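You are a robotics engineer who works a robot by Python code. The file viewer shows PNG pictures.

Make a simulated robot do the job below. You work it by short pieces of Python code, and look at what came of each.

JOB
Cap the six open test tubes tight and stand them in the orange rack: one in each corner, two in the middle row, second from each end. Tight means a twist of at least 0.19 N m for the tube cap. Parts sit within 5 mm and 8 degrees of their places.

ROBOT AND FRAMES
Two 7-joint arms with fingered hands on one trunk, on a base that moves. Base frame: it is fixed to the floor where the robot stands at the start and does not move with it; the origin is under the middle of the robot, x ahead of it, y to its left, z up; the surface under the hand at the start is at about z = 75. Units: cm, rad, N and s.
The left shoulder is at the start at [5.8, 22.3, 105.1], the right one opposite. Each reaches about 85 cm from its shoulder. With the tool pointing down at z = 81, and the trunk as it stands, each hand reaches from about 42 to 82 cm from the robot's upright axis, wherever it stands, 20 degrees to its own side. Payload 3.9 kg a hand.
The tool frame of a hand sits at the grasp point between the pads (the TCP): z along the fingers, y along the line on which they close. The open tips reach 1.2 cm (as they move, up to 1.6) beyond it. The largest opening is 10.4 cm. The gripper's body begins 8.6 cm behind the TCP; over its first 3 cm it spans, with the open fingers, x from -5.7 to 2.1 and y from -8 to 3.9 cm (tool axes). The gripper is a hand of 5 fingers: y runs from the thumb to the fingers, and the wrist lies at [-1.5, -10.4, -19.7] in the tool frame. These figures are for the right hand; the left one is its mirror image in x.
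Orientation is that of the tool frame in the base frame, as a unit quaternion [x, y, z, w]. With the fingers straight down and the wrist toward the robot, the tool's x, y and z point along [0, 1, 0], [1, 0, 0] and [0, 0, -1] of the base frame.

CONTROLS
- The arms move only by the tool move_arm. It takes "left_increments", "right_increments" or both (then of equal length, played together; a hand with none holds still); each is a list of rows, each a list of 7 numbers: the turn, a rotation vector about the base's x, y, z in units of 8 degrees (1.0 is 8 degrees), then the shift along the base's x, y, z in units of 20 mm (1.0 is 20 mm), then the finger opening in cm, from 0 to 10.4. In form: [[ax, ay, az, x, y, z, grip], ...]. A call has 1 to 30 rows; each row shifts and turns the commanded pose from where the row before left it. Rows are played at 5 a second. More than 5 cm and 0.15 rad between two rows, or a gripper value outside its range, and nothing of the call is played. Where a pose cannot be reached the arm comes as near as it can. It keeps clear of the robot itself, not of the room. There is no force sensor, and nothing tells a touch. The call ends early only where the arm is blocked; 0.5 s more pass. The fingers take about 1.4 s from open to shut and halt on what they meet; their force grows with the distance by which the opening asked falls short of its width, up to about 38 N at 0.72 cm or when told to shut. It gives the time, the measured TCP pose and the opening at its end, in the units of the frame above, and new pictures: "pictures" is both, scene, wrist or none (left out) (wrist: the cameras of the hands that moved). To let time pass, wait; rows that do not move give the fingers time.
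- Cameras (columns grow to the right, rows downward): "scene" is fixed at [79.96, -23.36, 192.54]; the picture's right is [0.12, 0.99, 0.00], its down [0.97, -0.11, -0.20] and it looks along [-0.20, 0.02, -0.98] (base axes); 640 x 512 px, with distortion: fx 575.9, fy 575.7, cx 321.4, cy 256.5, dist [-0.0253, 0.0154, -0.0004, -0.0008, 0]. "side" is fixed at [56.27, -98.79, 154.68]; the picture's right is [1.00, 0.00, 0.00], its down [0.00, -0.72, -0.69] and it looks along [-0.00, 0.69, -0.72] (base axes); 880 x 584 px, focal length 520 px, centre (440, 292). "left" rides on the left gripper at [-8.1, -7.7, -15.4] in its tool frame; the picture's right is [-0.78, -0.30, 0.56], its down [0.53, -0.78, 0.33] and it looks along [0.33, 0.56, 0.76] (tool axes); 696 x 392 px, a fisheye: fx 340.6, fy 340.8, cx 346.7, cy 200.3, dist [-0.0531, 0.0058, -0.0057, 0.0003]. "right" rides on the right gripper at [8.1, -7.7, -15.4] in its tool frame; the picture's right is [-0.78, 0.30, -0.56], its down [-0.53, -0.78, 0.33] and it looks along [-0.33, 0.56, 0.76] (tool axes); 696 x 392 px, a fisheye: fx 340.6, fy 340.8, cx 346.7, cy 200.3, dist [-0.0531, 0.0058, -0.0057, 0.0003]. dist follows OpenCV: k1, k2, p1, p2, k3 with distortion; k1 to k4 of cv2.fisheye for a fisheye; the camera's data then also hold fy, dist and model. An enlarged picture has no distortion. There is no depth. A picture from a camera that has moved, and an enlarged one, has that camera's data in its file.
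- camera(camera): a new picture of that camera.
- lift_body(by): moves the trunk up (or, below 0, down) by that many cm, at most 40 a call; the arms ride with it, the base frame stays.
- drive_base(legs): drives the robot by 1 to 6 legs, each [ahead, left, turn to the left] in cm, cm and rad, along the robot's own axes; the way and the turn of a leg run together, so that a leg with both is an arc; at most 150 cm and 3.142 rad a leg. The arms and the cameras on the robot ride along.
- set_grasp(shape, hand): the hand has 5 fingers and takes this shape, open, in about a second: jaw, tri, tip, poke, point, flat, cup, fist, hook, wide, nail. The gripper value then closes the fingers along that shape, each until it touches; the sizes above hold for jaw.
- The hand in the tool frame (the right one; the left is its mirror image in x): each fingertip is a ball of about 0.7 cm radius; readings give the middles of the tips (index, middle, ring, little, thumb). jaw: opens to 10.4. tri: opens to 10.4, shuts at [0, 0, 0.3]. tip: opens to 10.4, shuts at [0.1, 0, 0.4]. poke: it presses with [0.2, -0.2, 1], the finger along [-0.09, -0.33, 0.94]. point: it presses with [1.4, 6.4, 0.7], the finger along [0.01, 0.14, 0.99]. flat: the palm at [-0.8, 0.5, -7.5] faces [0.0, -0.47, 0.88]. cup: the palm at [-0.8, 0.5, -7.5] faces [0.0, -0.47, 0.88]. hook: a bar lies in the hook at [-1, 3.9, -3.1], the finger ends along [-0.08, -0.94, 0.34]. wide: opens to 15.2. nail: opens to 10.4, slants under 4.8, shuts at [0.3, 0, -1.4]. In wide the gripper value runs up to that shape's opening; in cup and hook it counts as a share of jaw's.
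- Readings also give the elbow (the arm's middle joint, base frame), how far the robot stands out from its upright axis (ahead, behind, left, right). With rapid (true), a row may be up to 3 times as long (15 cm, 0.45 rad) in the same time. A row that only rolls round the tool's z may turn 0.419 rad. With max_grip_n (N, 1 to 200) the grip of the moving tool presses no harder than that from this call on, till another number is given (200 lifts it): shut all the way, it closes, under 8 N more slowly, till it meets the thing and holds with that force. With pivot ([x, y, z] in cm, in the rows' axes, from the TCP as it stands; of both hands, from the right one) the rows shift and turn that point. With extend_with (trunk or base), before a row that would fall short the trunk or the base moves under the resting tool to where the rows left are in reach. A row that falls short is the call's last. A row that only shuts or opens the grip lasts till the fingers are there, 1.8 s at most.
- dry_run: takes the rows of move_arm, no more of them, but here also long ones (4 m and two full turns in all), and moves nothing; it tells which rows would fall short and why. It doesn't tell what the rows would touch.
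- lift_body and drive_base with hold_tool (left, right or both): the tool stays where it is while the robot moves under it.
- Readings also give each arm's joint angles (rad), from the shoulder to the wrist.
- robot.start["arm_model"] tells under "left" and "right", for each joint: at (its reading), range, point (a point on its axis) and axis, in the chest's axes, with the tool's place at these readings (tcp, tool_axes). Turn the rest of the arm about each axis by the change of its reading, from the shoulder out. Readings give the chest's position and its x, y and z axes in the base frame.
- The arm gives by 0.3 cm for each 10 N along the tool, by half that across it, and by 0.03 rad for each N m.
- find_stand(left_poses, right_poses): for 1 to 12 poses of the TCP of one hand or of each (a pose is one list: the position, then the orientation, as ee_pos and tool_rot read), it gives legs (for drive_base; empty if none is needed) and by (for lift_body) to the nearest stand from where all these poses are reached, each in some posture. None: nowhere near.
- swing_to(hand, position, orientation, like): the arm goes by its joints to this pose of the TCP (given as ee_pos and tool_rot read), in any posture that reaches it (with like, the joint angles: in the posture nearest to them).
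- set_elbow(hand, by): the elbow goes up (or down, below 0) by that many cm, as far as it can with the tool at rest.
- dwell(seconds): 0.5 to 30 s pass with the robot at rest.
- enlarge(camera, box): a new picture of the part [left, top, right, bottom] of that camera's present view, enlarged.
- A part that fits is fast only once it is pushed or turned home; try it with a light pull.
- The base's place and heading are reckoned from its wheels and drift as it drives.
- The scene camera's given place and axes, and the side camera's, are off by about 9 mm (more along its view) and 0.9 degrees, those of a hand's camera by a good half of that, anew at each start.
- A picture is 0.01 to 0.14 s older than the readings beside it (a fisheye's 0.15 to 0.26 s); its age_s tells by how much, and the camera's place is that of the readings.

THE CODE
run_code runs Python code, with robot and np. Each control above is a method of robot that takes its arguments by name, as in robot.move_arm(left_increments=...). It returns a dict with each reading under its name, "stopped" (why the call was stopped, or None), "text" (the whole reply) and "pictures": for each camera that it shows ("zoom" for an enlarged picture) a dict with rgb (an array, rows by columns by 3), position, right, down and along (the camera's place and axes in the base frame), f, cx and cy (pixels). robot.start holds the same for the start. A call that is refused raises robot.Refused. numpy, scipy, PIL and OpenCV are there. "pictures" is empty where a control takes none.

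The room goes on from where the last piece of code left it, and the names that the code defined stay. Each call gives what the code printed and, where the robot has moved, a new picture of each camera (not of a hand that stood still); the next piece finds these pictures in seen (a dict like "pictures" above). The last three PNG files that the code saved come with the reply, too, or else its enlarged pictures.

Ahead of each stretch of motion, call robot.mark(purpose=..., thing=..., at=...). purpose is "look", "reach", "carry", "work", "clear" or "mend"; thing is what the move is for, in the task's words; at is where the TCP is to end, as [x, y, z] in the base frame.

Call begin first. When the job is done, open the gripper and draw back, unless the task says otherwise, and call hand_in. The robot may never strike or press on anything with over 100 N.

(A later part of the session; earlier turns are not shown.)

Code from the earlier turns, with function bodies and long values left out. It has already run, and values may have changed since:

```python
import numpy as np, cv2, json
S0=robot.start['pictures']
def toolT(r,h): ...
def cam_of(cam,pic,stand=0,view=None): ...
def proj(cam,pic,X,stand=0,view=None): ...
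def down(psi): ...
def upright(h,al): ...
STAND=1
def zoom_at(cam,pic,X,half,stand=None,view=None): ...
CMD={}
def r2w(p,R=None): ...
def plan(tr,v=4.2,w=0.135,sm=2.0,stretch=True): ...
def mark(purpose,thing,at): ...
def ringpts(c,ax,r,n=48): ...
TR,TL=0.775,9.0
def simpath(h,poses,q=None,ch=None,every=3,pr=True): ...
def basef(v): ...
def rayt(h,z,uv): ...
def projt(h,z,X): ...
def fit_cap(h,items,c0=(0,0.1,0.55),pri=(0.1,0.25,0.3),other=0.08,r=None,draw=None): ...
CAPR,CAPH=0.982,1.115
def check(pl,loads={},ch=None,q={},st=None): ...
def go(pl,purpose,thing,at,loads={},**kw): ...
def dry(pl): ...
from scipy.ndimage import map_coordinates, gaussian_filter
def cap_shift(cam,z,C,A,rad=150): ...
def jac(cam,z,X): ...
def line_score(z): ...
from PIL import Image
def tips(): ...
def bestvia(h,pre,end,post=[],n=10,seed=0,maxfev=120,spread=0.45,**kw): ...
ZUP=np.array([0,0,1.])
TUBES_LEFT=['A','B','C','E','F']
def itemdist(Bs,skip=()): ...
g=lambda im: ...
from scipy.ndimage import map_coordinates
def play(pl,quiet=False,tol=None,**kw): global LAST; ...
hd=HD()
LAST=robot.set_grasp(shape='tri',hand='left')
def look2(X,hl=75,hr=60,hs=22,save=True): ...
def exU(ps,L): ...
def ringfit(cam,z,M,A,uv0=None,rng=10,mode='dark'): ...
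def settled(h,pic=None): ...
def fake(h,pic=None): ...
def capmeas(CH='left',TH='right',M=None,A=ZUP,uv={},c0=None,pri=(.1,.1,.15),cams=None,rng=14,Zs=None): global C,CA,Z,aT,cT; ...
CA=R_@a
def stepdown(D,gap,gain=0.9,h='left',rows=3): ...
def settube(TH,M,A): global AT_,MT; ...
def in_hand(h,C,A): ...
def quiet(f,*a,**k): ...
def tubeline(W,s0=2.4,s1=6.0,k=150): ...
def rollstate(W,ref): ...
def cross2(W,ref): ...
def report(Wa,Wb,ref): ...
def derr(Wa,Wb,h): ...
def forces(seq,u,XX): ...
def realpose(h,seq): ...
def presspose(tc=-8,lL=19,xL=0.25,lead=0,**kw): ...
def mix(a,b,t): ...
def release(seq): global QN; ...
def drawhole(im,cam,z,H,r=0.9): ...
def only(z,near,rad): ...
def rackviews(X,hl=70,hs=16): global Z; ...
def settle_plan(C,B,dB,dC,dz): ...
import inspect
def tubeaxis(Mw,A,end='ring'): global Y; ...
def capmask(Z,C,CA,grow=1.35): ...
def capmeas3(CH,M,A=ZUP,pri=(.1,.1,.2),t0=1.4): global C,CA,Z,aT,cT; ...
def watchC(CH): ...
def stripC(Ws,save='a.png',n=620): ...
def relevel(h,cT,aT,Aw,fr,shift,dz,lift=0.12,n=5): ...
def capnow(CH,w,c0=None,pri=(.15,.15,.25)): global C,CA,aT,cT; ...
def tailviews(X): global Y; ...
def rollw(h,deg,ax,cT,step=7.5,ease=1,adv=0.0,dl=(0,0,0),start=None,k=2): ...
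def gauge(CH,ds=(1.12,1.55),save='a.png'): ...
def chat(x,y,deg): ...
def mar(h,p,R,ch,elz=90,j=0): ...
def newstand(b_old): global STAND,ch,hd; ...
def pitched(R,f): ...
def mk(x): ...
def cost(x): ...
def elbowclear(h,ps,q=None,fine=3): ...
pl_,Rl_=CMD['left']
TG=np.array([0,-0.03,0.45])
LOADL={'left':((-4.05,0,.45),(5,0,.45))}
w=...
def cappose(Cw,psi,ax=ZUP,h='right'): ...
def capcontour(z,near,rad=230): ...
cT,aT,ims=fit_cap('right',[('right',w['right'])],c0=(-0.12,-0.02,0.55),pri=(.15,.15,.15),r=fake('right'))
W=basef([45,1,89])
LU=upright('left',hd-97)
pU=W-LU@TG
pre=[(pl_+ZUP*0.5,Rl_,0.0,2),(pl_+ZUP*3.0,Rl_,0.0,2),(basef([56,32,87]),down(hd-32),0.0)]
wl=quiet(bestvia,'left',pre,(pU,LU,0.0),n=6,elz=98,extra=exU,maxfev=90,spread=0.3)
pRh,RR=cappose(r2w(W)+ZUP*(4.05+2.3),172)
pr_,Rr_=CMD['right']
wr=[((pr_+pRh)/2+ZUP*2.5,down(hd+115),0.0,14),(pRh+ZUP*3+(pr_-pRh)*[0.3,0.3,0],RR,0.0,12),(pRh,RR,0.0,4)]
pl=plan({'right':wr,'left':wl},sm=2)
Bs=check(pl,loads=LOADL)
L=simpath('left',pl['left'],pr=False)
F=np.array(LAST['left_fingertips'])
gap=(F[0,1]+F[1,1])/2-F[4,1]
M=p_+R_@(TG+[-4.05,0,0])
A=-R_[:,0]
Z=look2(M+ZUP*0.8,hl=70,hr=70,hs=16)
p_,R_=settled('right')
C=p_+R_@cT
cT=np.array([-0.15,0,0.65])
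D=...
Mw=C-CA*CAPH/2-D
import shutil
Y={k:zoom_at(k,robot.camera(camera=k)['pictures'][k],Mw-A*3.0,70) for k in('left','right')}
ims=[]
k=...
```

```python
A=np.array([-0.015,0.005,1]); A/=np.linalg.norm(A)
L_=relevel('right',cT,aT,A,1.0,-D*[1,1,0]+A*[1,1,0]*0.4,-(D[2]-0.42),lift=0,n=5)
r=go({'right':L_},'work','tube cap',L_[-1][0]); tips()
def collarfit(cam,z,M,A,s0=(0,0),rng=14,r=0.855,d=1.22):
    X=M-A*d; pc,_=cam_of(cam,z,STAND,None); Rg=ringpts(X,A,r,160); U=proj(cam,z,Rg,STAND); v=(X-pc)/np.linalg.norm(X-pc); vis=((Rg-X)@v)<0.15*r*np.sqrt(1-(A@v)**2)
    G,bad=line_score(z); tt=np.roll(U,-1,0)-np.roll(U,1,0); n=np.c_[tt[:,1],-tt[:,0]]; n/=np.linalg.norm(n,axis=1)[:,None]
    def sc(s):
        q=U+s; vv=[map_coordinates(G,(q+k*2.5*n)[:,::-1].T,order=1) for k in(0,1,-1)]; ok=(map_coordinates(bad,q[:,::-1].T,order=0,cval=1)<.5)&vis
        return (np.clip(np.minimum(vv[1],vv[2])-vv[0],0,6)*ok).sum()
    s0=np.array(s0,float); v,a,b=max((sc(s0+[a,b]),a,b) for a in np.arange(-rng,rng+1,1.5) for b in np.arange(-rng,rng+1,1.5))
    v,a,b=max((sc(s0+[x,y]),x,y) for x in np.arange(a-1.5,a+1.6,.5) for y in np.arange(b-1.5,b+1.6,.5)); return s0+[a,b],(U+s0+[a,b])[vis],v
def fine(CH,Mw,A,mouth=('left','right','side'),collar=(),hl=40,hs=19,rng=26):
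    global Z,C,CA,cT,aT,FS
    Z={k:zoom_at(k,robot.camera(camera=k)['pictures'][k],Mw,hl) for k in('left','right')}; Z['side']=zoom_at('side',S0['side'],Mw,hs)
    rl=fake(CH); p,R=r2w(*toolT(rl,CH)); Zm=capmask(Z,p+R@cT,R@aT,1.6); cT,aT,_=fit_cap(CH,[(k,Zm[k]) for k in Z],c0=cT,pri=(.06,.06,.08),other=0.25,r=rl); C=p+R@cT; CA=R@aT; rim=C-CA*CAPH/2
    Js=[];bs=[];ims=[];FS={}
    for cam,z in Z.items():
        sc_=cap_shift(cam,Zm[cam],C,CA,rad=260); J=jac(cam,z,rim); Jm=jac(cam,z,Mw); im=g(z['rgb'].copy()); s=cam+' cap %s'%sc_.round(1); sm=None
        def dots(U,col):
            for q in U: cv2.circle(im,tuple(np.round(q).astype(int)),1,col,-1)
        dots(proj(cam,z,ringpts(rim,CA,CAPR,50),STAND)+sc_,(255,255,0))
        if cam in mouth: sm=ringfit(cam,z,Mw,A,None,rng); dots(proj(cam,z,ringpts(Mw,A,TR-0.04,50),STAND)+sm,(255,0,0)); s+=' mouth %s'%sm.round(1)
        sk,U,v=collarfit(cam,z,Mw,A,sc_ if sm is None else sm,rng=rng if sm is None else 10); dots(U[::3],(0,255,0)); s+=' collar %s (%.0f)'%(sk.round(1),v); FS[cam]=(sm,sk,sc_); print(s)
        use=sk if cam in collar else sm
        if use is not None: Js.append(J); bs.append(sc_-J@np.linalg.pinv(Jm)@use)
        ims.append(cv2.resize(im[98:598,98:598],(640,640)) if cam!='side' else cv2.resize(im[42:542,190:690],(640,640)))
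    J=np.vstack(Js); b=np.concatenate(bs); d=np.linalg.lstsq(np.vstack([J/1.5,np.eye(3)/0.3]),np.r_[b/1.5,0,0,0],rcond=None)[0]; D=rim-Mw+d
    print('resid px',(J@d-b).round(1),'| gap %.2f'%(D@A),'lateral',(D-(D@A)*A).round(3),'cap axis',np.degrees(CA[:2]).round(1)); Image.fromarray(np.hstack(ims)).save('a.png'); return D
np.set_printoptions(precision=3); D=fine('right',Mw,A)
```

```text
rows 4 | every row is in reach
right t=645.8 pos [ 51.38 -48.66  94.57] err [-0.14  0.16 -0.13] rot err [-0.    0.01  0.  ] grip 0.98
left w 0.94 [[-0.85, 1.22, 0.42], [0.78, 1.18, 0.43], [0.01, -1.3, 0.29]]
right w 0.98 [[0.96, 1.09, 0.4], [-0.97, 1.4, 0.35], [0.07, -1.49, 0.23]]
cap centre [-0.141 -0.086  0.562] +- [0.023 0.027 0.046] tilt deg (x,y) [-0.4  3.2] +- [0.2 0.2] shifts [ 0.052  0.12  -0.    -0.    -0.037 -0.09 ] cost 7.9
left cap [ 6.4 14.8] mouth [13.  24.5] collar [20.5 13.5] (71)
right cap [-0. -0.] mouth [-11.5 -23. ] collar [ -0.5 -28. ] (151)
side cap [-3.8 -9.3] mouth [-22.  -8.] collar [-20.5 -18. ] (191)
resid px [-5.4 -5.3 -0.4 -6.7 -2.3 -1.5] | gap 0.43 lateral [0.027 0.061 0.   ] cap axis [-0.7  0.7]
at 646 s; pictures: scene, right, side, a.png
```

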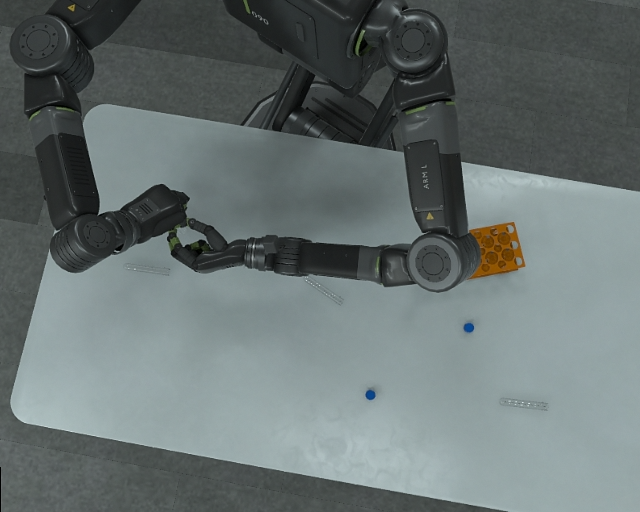

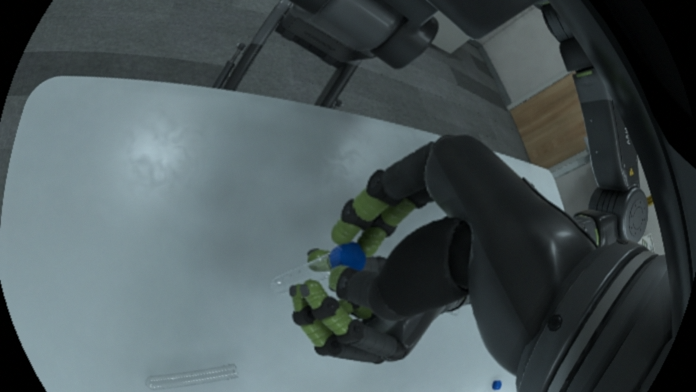

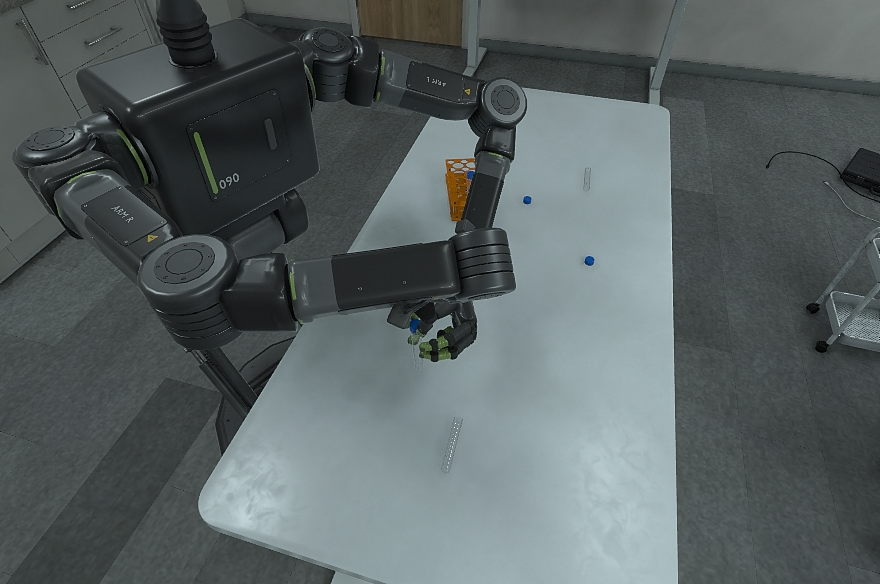

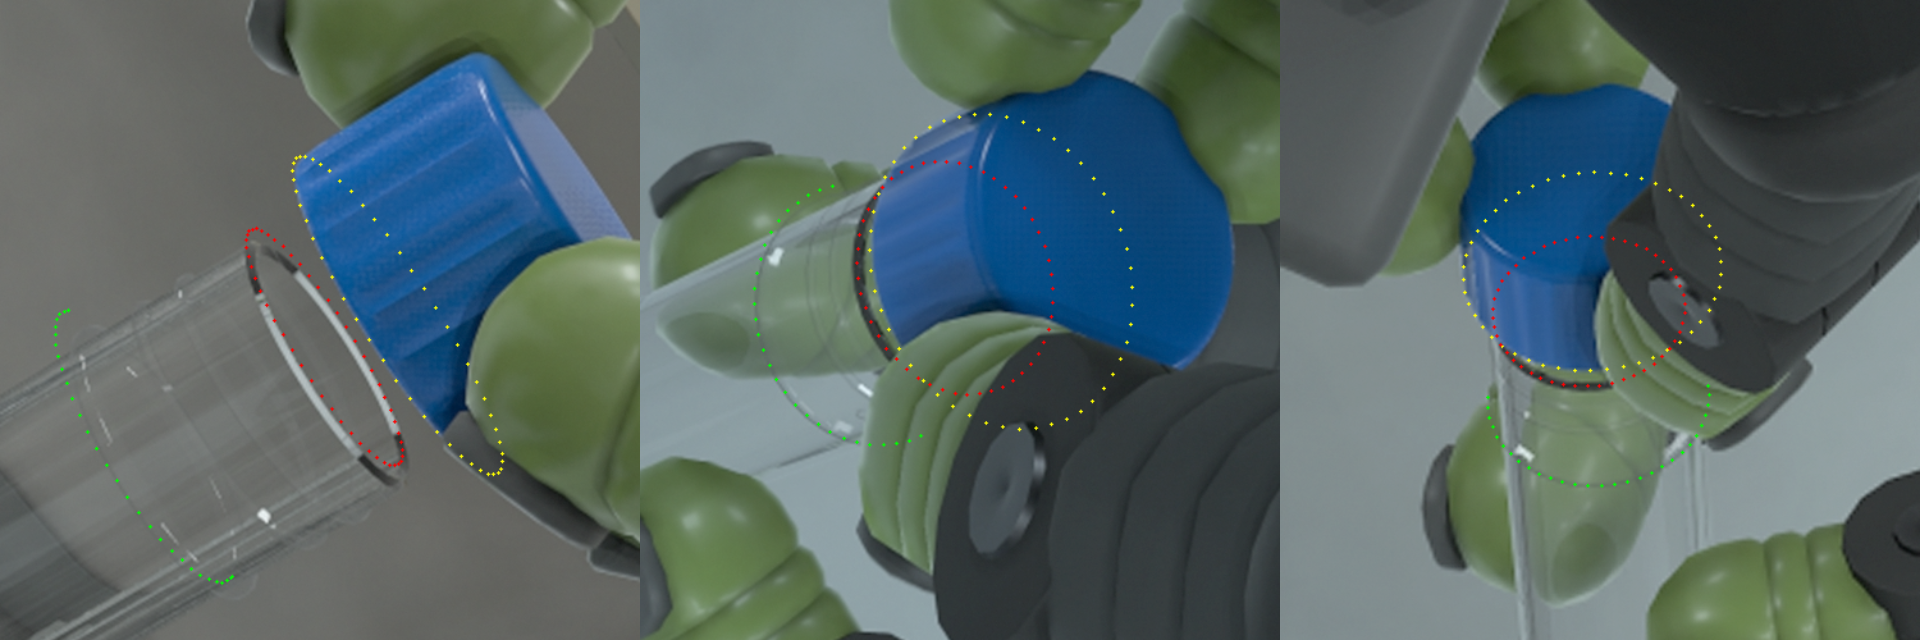

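```python
def ringfit(cam,z,M,A,uv0=None,rng=10,mode=None):
    s0=np.zeros(2) if uv0 is None else np.array(uv0,float)-proj(cam,z,M,STAND)[0]
    im=z['rgb'].astype(float); G=gaussian_filter(im.mean(-1),0.8)
    bad=(((im[...,2]-im[...,0]>0.42*im[...,2])&(im[...,2]>35))).astype(np.uint8); bad=cv2.dilate(bad,np.ones((3,3))).astype(float)
    U=proj(cam,z,ringpts(M,A,TR-0.045,120),STAND); tt=np.roll(U,-1,0)-np.roll(U,1,0); n=np.c_[tt[:,1],-tt[:,0]]; n/=np.linalg.norm(n,axis=1)[:,None]; k=np.ptp(U,axis=0).max()/1.46*0.062
    def sc(s):
        v=[map_coordinates(G,(U+s+j*k*n)[:,::-1].T,order=1) for j in(0,1,-1)]; ok=map_coordinates(bad,(U+s)[:,::-1].T,order=0)<.5
        return (np.minimum(np.maximum(np.maximum(np.minimum(v[1],v[2])-v[0],v[0]-np.maximum(v[1],v[2])),0),20)*ok).sum()
    v,a,b=max((sc(s0+[a,b]),a,b) for a in range(-rng,rng+1,2) for b in range(-rng,rng+1,2))
    v,a,b=max((sc(s0+[x,y]),x,y) for x in np.arange(a-2,a+2.1,.5) for y in np.arange(b-2,b+2.1,.5))
    return s0+[a,b]
collarfit.__defaults__=((0,0),14,0.855,1.09)
D=fine('right',Mw,A,rng=44)
```

```text
cap centre [-0.136 -0.094  0.552] +- [0.023 0.028 0.046] tilt deg (x,y) [-0.4  3.2] +- [0.2 0.2] shifts [ 0.044  0.133 -0.    -0.    -0.037 -0.092] cost 8.1
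left cap [ 5.3 16.3] mouth [13.5 38. ] collar [15. 39.] (123)
right cap [-0. -0.] mouth [-13. -24.] collar [ -6.5 -22. ] (216)
side cap [-3.8 -9.4] mouth [-23.   -6.5] collar [-19.5 -10. ] (190)
resid px [-2.  -2.1 -0.1 -3.4 -0.  -0.1] | gap 0.48 lateral [0.064 0.02  0.001] cap axis [-0.7  0.7]
at 646 s; pictures: a.png
```

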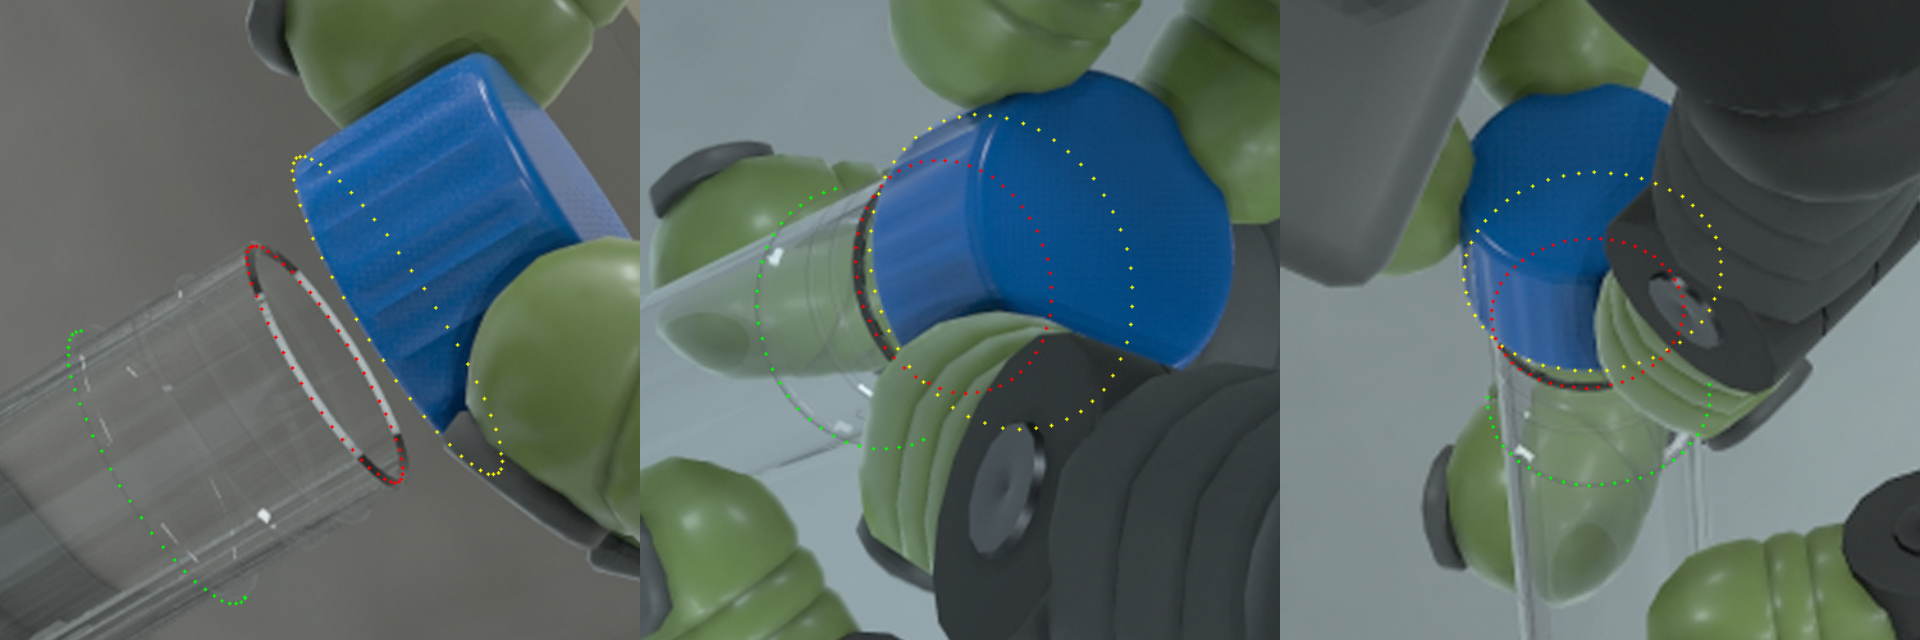

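```python
collarfit.__defaults__=((0,0),14,0.855,1.05)
Mw=C-CA*CAPH/2-D
pl=stepdown(D,-0.02,gain=1.1,h='right'); mark('work','tube cap',pl['right'][-1][0]); r=play(pl); tips()
D=fine('right',Mw,A,mouth=(),collar=('left','right','side'),rng=30)
```

```text
right t=646.7 pos [ 51.43 -48.8   94.1 ] err [-0.028  0.046 -0.101] rot err [-0.004  0.006  0.001] grip 0.98
left w 0.94 [[-0.85, 1.22, 0.42], [0.78, 1.18, 0.43], [0.01, -1.3, 0.29]]
right w 0.98 [[0.96, 1.09, 0.4], [-0.97, 1.4, 0.35], [0.07, -1.49, 0.23]]
cap centre [-0.133 -0.097  0.542] +- [0.024 0.028 0.047] tilt deg (x,y) [-0.5  3.3] +- [0.2 0.2] shifts [ 0.264  0.288 -0.     0.    -0.21  -0.195] cost 9.6
left cap [32.1 35. ] collar [ 2.1 29. ] (99)
right cap [0. 0.] collar [-7.5 31. ] (91)
side cap [-21.6 -20.1] collar [  2.4 -10.6] (151)
resid px [ 4.1  3.9 -3.5  4.   4.7 -2.8] | gap 0.15 lateral [ 0.075 -0.131  0.002] cap axis [-0.7  0.8]
at 647 s; pictures: scene, right, side, a.png
```

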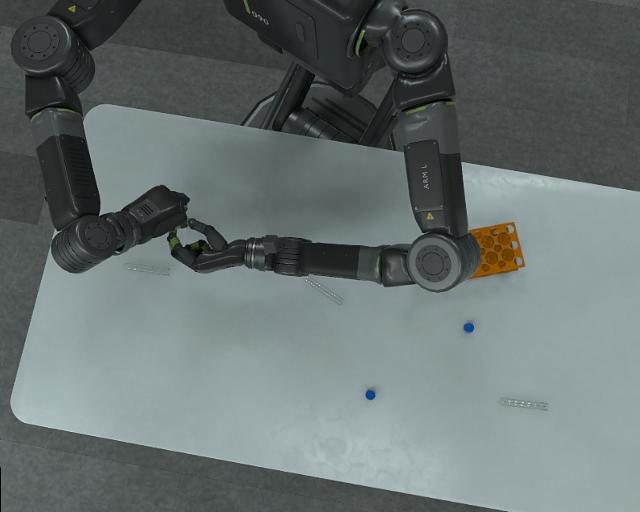

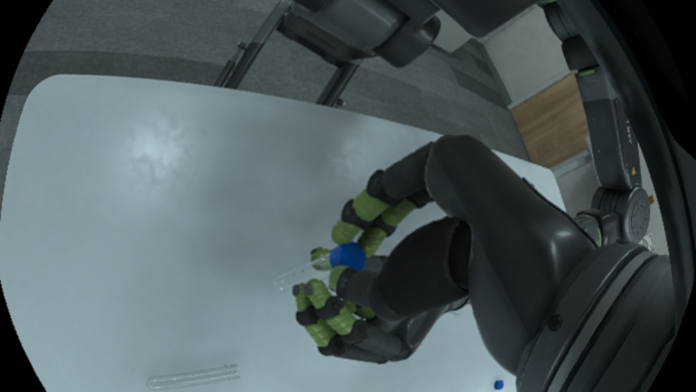

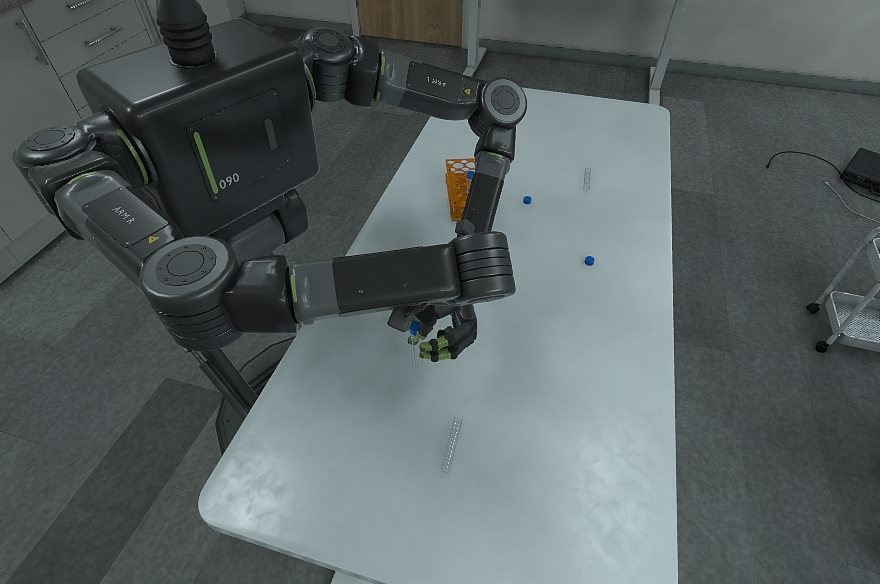

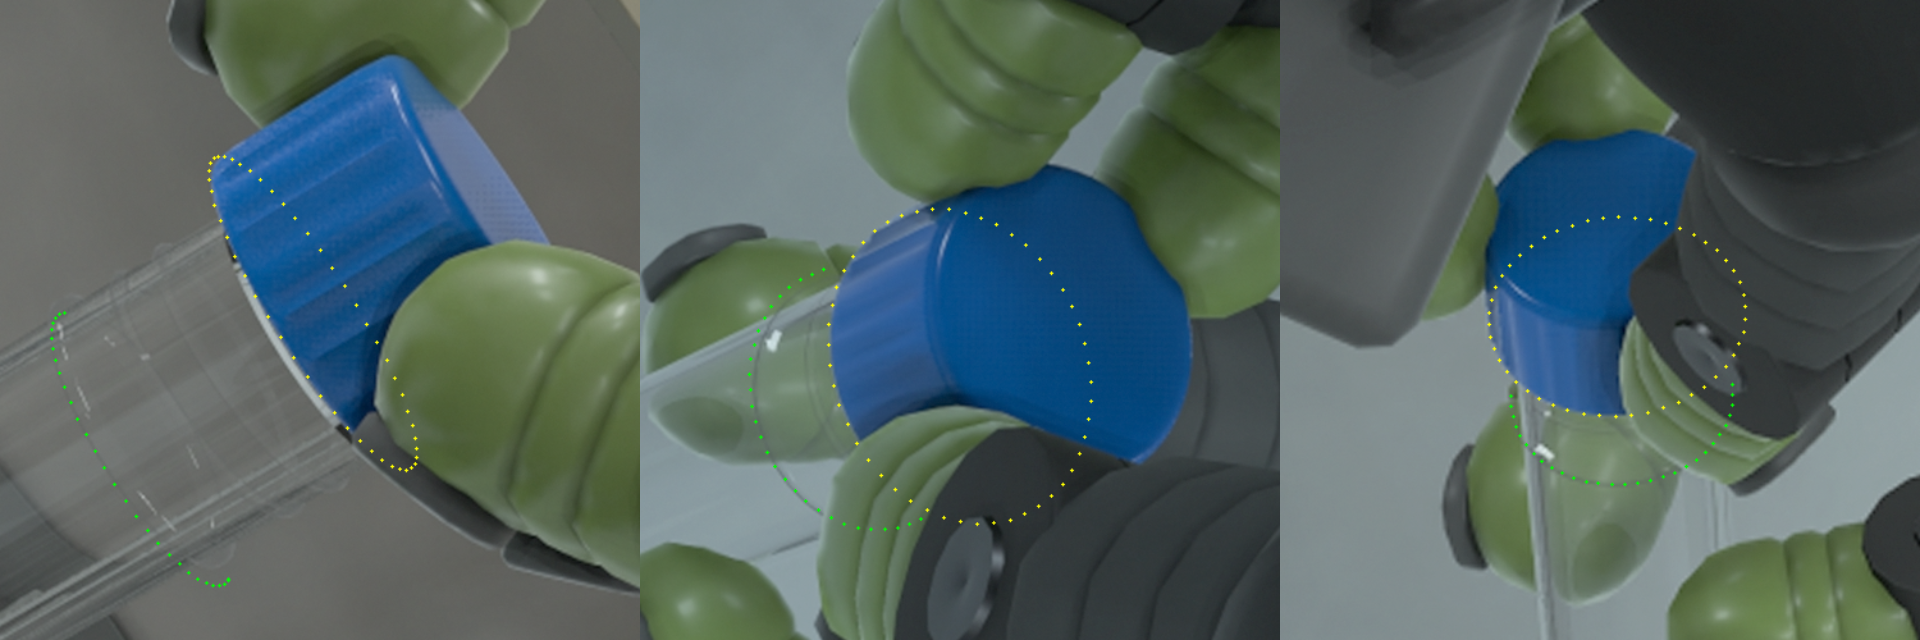

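```python
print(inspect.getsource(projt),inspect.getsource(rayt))
def pin(TH,z,uv,Mw):
    global MT
    o,d=rayt(TH,z,uv); p,R=settled(TH); m=R.T@(Mw-p); MT=o+d*((m-o)@d)/(d@d); print('mouth in tool',MT,'was',m)
pin('left',Z['left'],(335.5,357.4),Mw)
def fine(CH,Mw,A,mouth=(),collar=(),hl=40,hs=19,rng=44,pinned=True):
    global Z,C,CA,cT,aT,FS
    TH='left' if CH=='right' else 'right'
    Z={k:zoom_at(k,robot.camera(camera=k)['pictures'][k],Mw,hl) for k in('left','right')}; Z['side']=zoom_at('side',S0['side'],Mw,hs)
    rl=fake(CH); p,R=r2w(*toolT(rl,CH)); Zm=capmask(Z,p+R@cT,R@aT,1.7); cT,aT,_=fit_cap(CH,[(k,Zm[k]) for k in Z],c0=cT,pri=(.04,.04,.05),other=0.25,r=rl); C=p+R@cT; CA=R@aT; rim=C-CA*CAPH/2
    Js=[];bs=[];ims=[];FS={}
    for cam,z in Z.items():
        sc_=cap_shift(cam,Zm[cam],C,CA,rad=260); J=jac(cam,z,rim); Jm=jac(cam,z,Mw); im=g(z['rgb'].copy()); s=cam+' cap %s'%sc_.round(1); sm=None
        def dots(U,col):
            for q in U: cv2.circle(im,tuple(np.round(q).astype(int)),1,col,-1)
        dots(proj(cam,z,ringpts(rim,CA,CAPR,50),STAND)+sc_,(255,255,0))
        if cam in mouth: sm=ringfit(cam,z,Mw,A,None,rng)
        elif cam==TH and pinned: sm=projt(TH,z,MT[None])[0]-proj(cam,z,Mw,STAND)[0]
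        if sm is not None: dots(proj(cam,z,ringpts(Mw,A,TR-0.04,50),STAND)+sm,(255,0,0)); s+=' mouth %s'%sm.round(1)
        sk,U,v=collarfit(cam,z,Mw,A,sc_*0.5 if sm is None else sm,rng=rng if sm is None else 6); dots(U[::3],(0,255,0)); s+=' collar %s (%.0f)'%(sk.round(1),v); FS[cam]=(sm,sk,sc_); print(s)
        use=sk if cam in collar else sm
        if use is not None: Js.append(J); bs.append(sc_-J@np.linalg.pinv(Jm)@use)
        ims.append(cv2.resize(im[98:598,98:598],(640,640)) if cam!='side' else cv2.resize(im[42:542,190:690],(640,640)))
    J=np.vstack(Js); b=np.concatenate(bs); d=np.linalg.lstsq(np.vstack([J/1.5,np.eye(3)/0.4]),np.r_[b/1.5,0,0,0],rcond=None)[0]; D=rim-Mw+d
    print('resid px',(J@d-b).round(1),'| gap %.2f'%(D@A),'lateral',(D-(D@A)*A).round(3),'cap axis',np.degrees(CA[:2]).round(1)); Image.fromarray(np.hstack(ims)).save('a.png'); return D
D=fine('right',Mw,A,collar=('right','side'))
```

```text
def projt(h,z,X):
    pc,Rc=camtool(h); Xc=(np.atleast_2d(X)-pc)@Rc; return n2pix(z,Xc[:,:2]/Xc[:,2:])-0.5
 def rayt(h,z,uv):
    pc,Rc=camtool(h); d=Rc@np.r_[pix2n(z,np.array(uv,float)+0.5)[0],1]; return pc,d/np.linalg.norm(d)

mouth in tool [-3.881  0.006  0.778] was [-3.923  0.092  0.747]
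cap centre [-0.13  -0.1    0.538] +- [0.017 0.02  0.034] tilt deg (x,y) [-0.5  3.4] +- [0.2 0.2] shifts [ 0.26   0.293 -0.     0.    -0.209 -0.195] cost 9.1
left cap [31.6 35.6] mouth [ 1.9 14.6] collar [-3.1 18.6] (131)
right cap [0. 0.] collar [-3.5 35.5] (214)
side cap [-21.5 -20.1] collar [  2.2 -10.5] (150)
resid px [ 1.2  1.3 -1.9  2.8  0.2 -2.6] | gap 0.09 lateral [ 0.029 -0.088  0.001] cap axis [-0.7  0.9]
at 647 s; pictures: a.png
```

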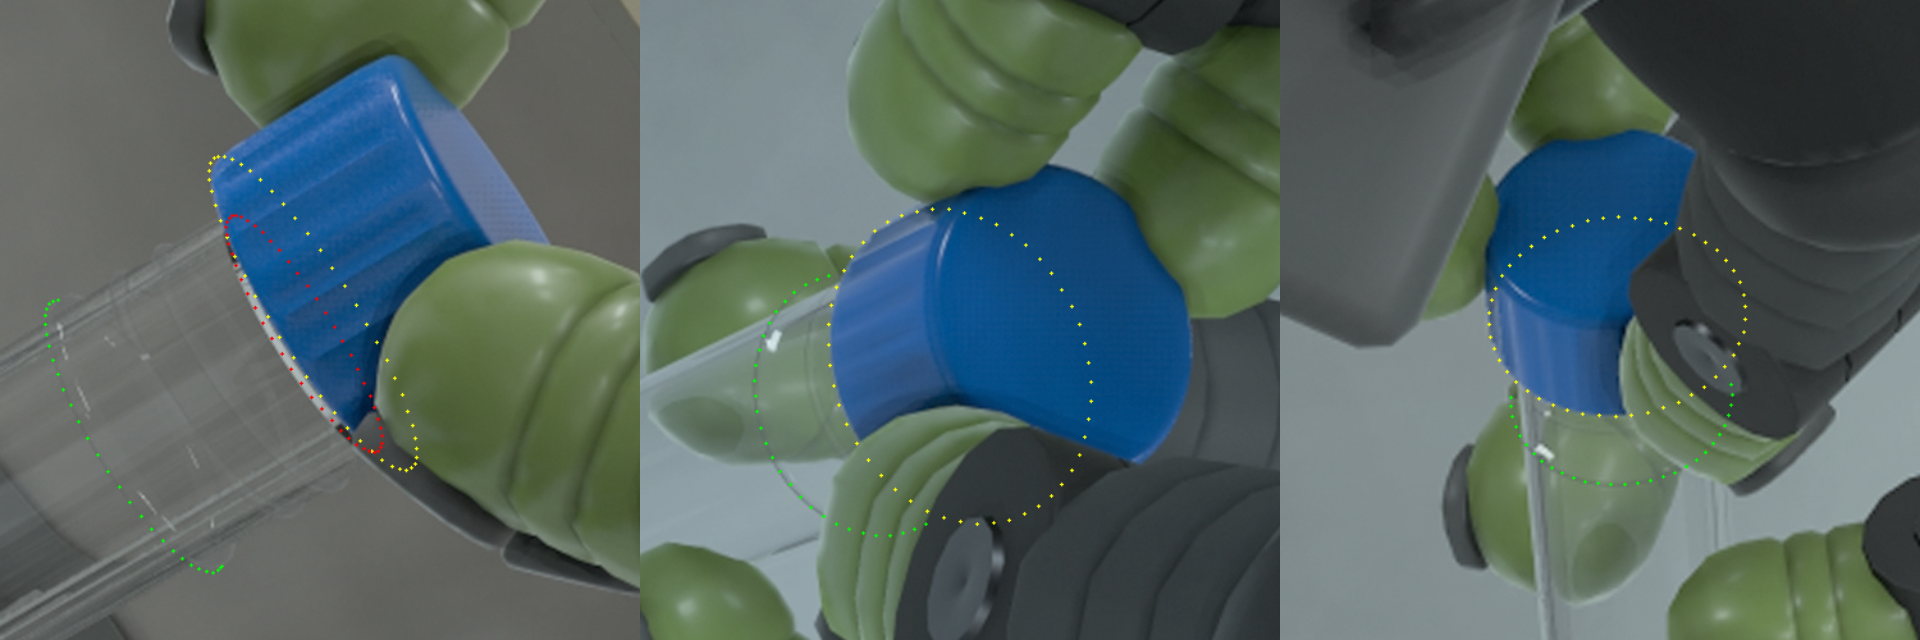

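```python
pl=stepdown(D,-0.1,gain=1.0,h='right'); r=play(pl); D=fine('right',Mw,A,collar=('right','side'))
```

```text
right t=647.7 pos [ 51.4  -48.65  93.79] err [-0.031  0.109 -0.216] rot err [-0.005  0.008  0.001] grip 0.98
cap centre [-0.13  -0.1    0.538] +- [0.017 0.02  0.033] tilt deg (x,y) [-0.8  3.5] +- [0.2 0.2] shifts [-0.025  0.216 -0.    -0.    -0.052 -0.089] cost 7.9
left cap [-3.2 26.4] mouth [ 2.9 15.9] collar [-2.1 21.9] (108)
right cap [ 0. -0.] collar [3.5 2.5] (187)
side cap [-5.3 -9.1] collar [ -1.1 -14.1] (154)
resid px [-0.1 -0.1 -1.7 -0.3  1.  -1.8] | gap -0.20 lateral [-0.039  0.018 -0.001] cap axis [-0.7  1.2]
at 648 s; pictures: scene, side, a.png
```

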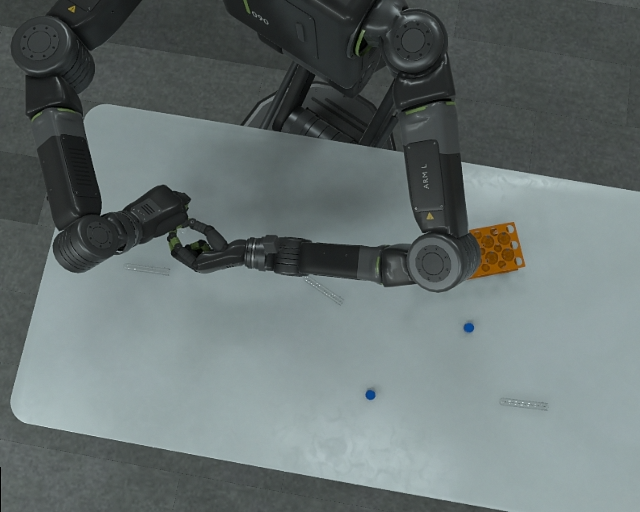

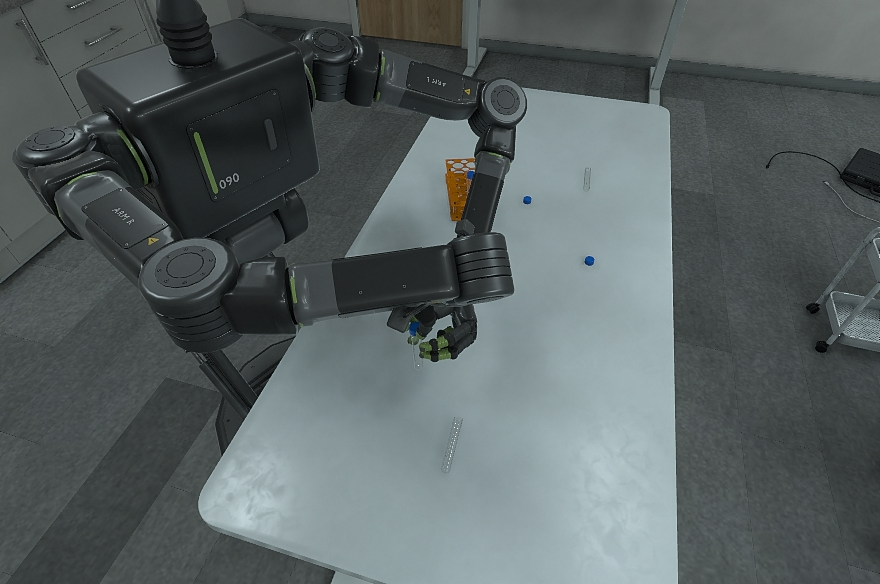

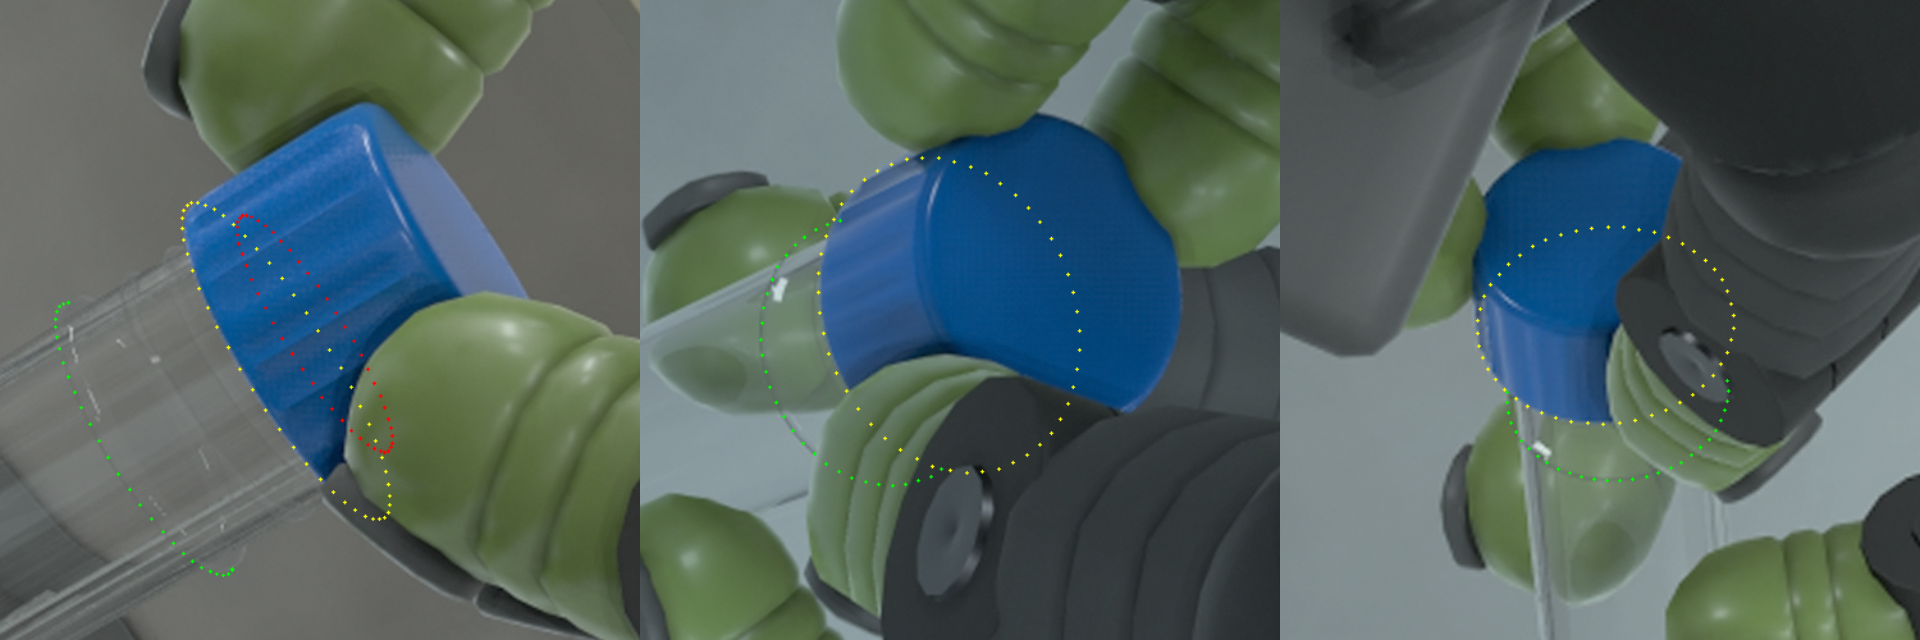

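```python
pl=stepdown(D,-0.4,gain=0.8,h='right'); r=play(pl); tips(); D=fine('right',Mw,A,collar=('right','side'))
for h in('left','right'):
    p,R=settled(h); pc,Rc=r2w(*CMD[h]); print(h,p-pc)
```

```text
right t=648.5 pos [ 51.4  -48.62  93.73] err [-0.059  0.152 -0.082] rot err [-0.005  0.008  0.001] grip 0.98
left w 0.93 [[-0.85, 1.22, 0.42], [0.78, 1.18, 0.43], [0.01, -1.3, 0.29]]
right w 0.98 [[0.96, 1.09, 0.4], [-0.97, 1.4, 0.35], [0.07, -1.49, 0.23]]
cap centre [-0.129 -0.101  0.539] +- [0.017 0.02  0.033] tilt deg (x,y) [-0.8  3.4] +- [0.2 0.2] shifts [ 0.113  0.165 -0.     0.    -0.017 -0.17 ] cost 9.1
left cap [13.8 20.2] mouth [ 2.  14.3] collar [-4.  21.8] (96)
right cap [ 0. -0.] collar [-3.5  9. ] (177)
side cap [ -1.7 -17.4] collar [  2.1 -16.2] (143)
resid px [-1.8 -1.5 -1.6 -0.1 -2.2 -3.2] | gap -0.32 lateral [-0.03   0.022 -0.001] cap axis [-0.6  1.2]
left [ 0.093  0.236 -0.019]
right [-0.038  0.097 -0.175]
at 649 s; pictures: scene, side, a.png
```

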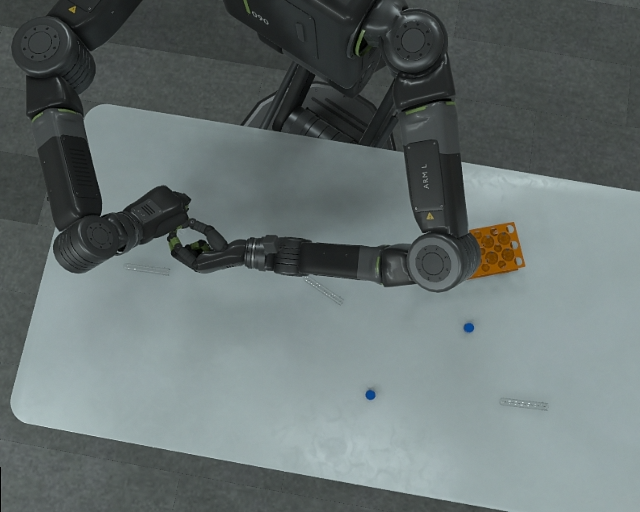

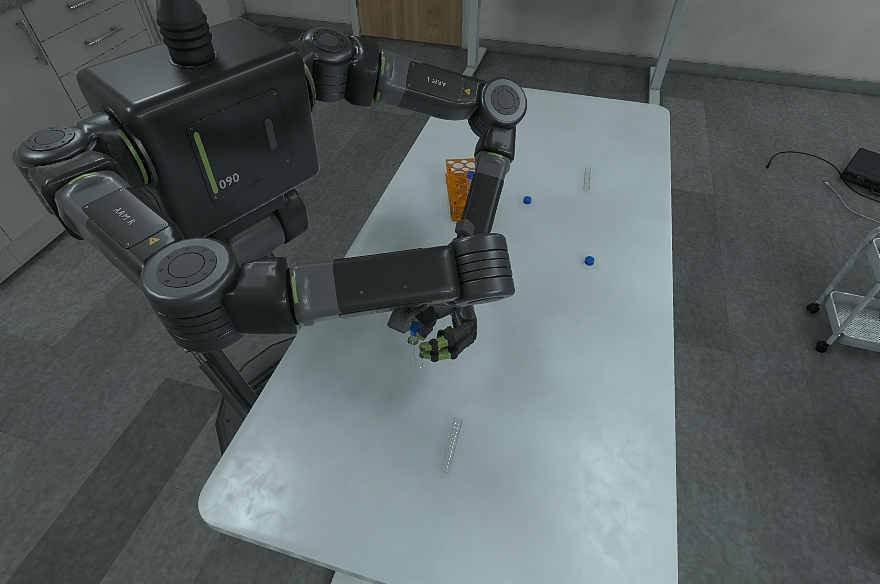

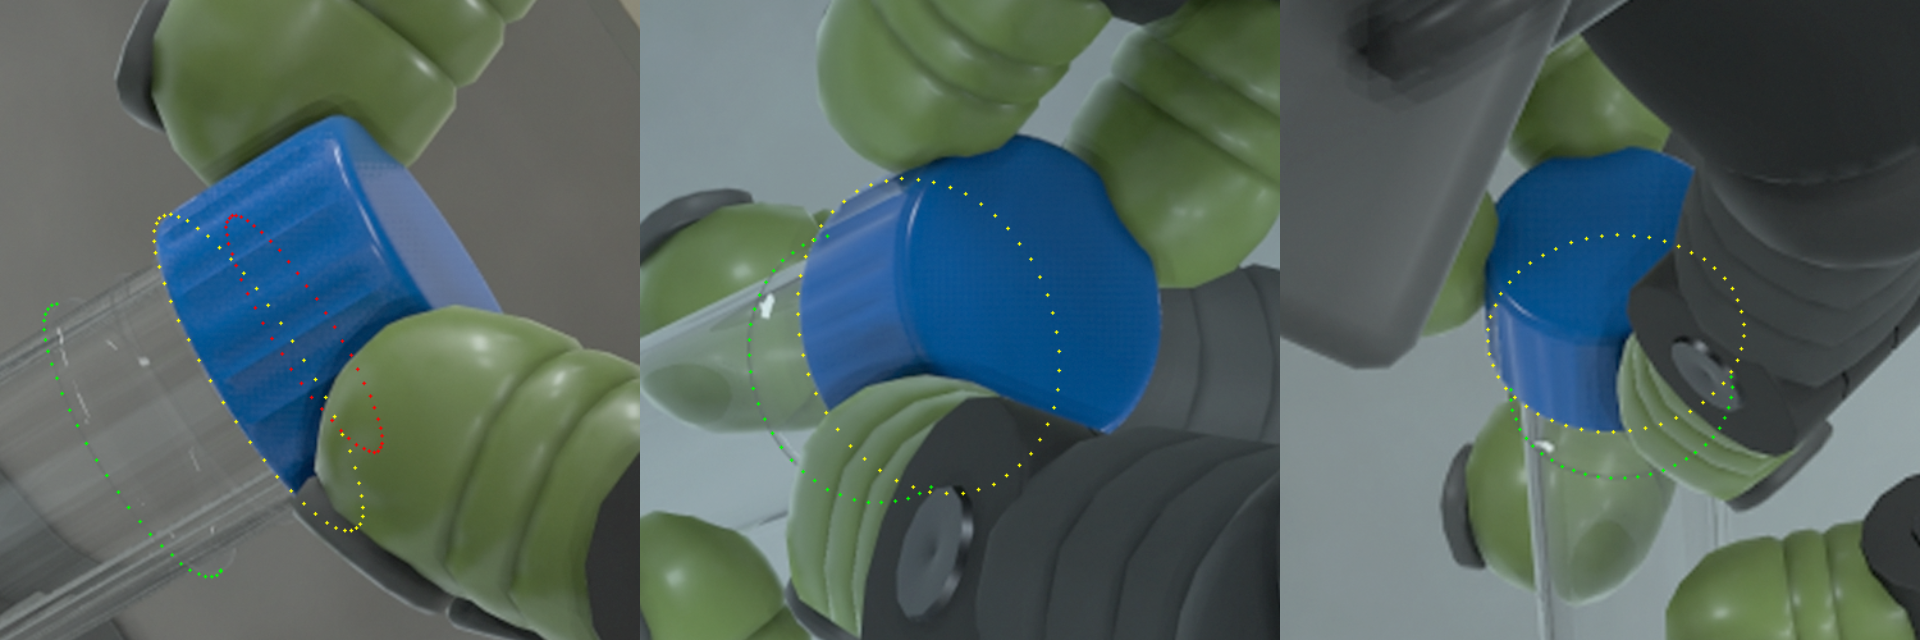

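```python
pl=stepdown(D,-0.56,gain=0.8,h='right'); r=play(pl); tips(); D=fine('right',Mw,A,collar=('right','side'))
for h in('left','right'):
    p,R=settled(h); pc,Rc=r2w(*CMD[h]); print(h,p-pc)
```

```text
right t=649.6 pos [ 51.27 -48.76  93.44] err [-0.21   0.028 -0.133] rot err [-0.005  0.008  0.001] grip 0.98
left w 0.91 [[-0.85, 1.22, 0.42], [0.9, 1.22, 0.46], [0.01, -1.3, 0.29]]
right w 0.98 [[0.96, 1.09, 0.4], [-0.97, 1.4, 0.35], [0.07, -1.49, 0.23]]
cap centre [-0.137 -0.099  0.54 ] +- [0.017 0.02  0.033] tilt deg (x,y) [-0.8  4.4] +- [0.2 0.2] shifts [-0.113  0.246  0.    -0.    -0.055  0.014] cost 8.8
left cap [-14.   30.1] mouth [-0.2 18.2] collar [-6.7 13.2] (48)
right cap [ 0. -0.] collar [16.  -8.5] (147)
side cap [-5.6  1.5] collar [ -5.8 -11.8] (130)
resid px [-2.8 -2.8  0.3 -3.7 -1.2 -0.1] | gap -0.57 lateral [-0.03   0.023 -0.001] cap axis [-1.2  2.1]
left [ 0.079  0.241 -0.047]
right [-0.109  0.184 -0.001]
at 650 s; pictures: scene, side, a.png
```

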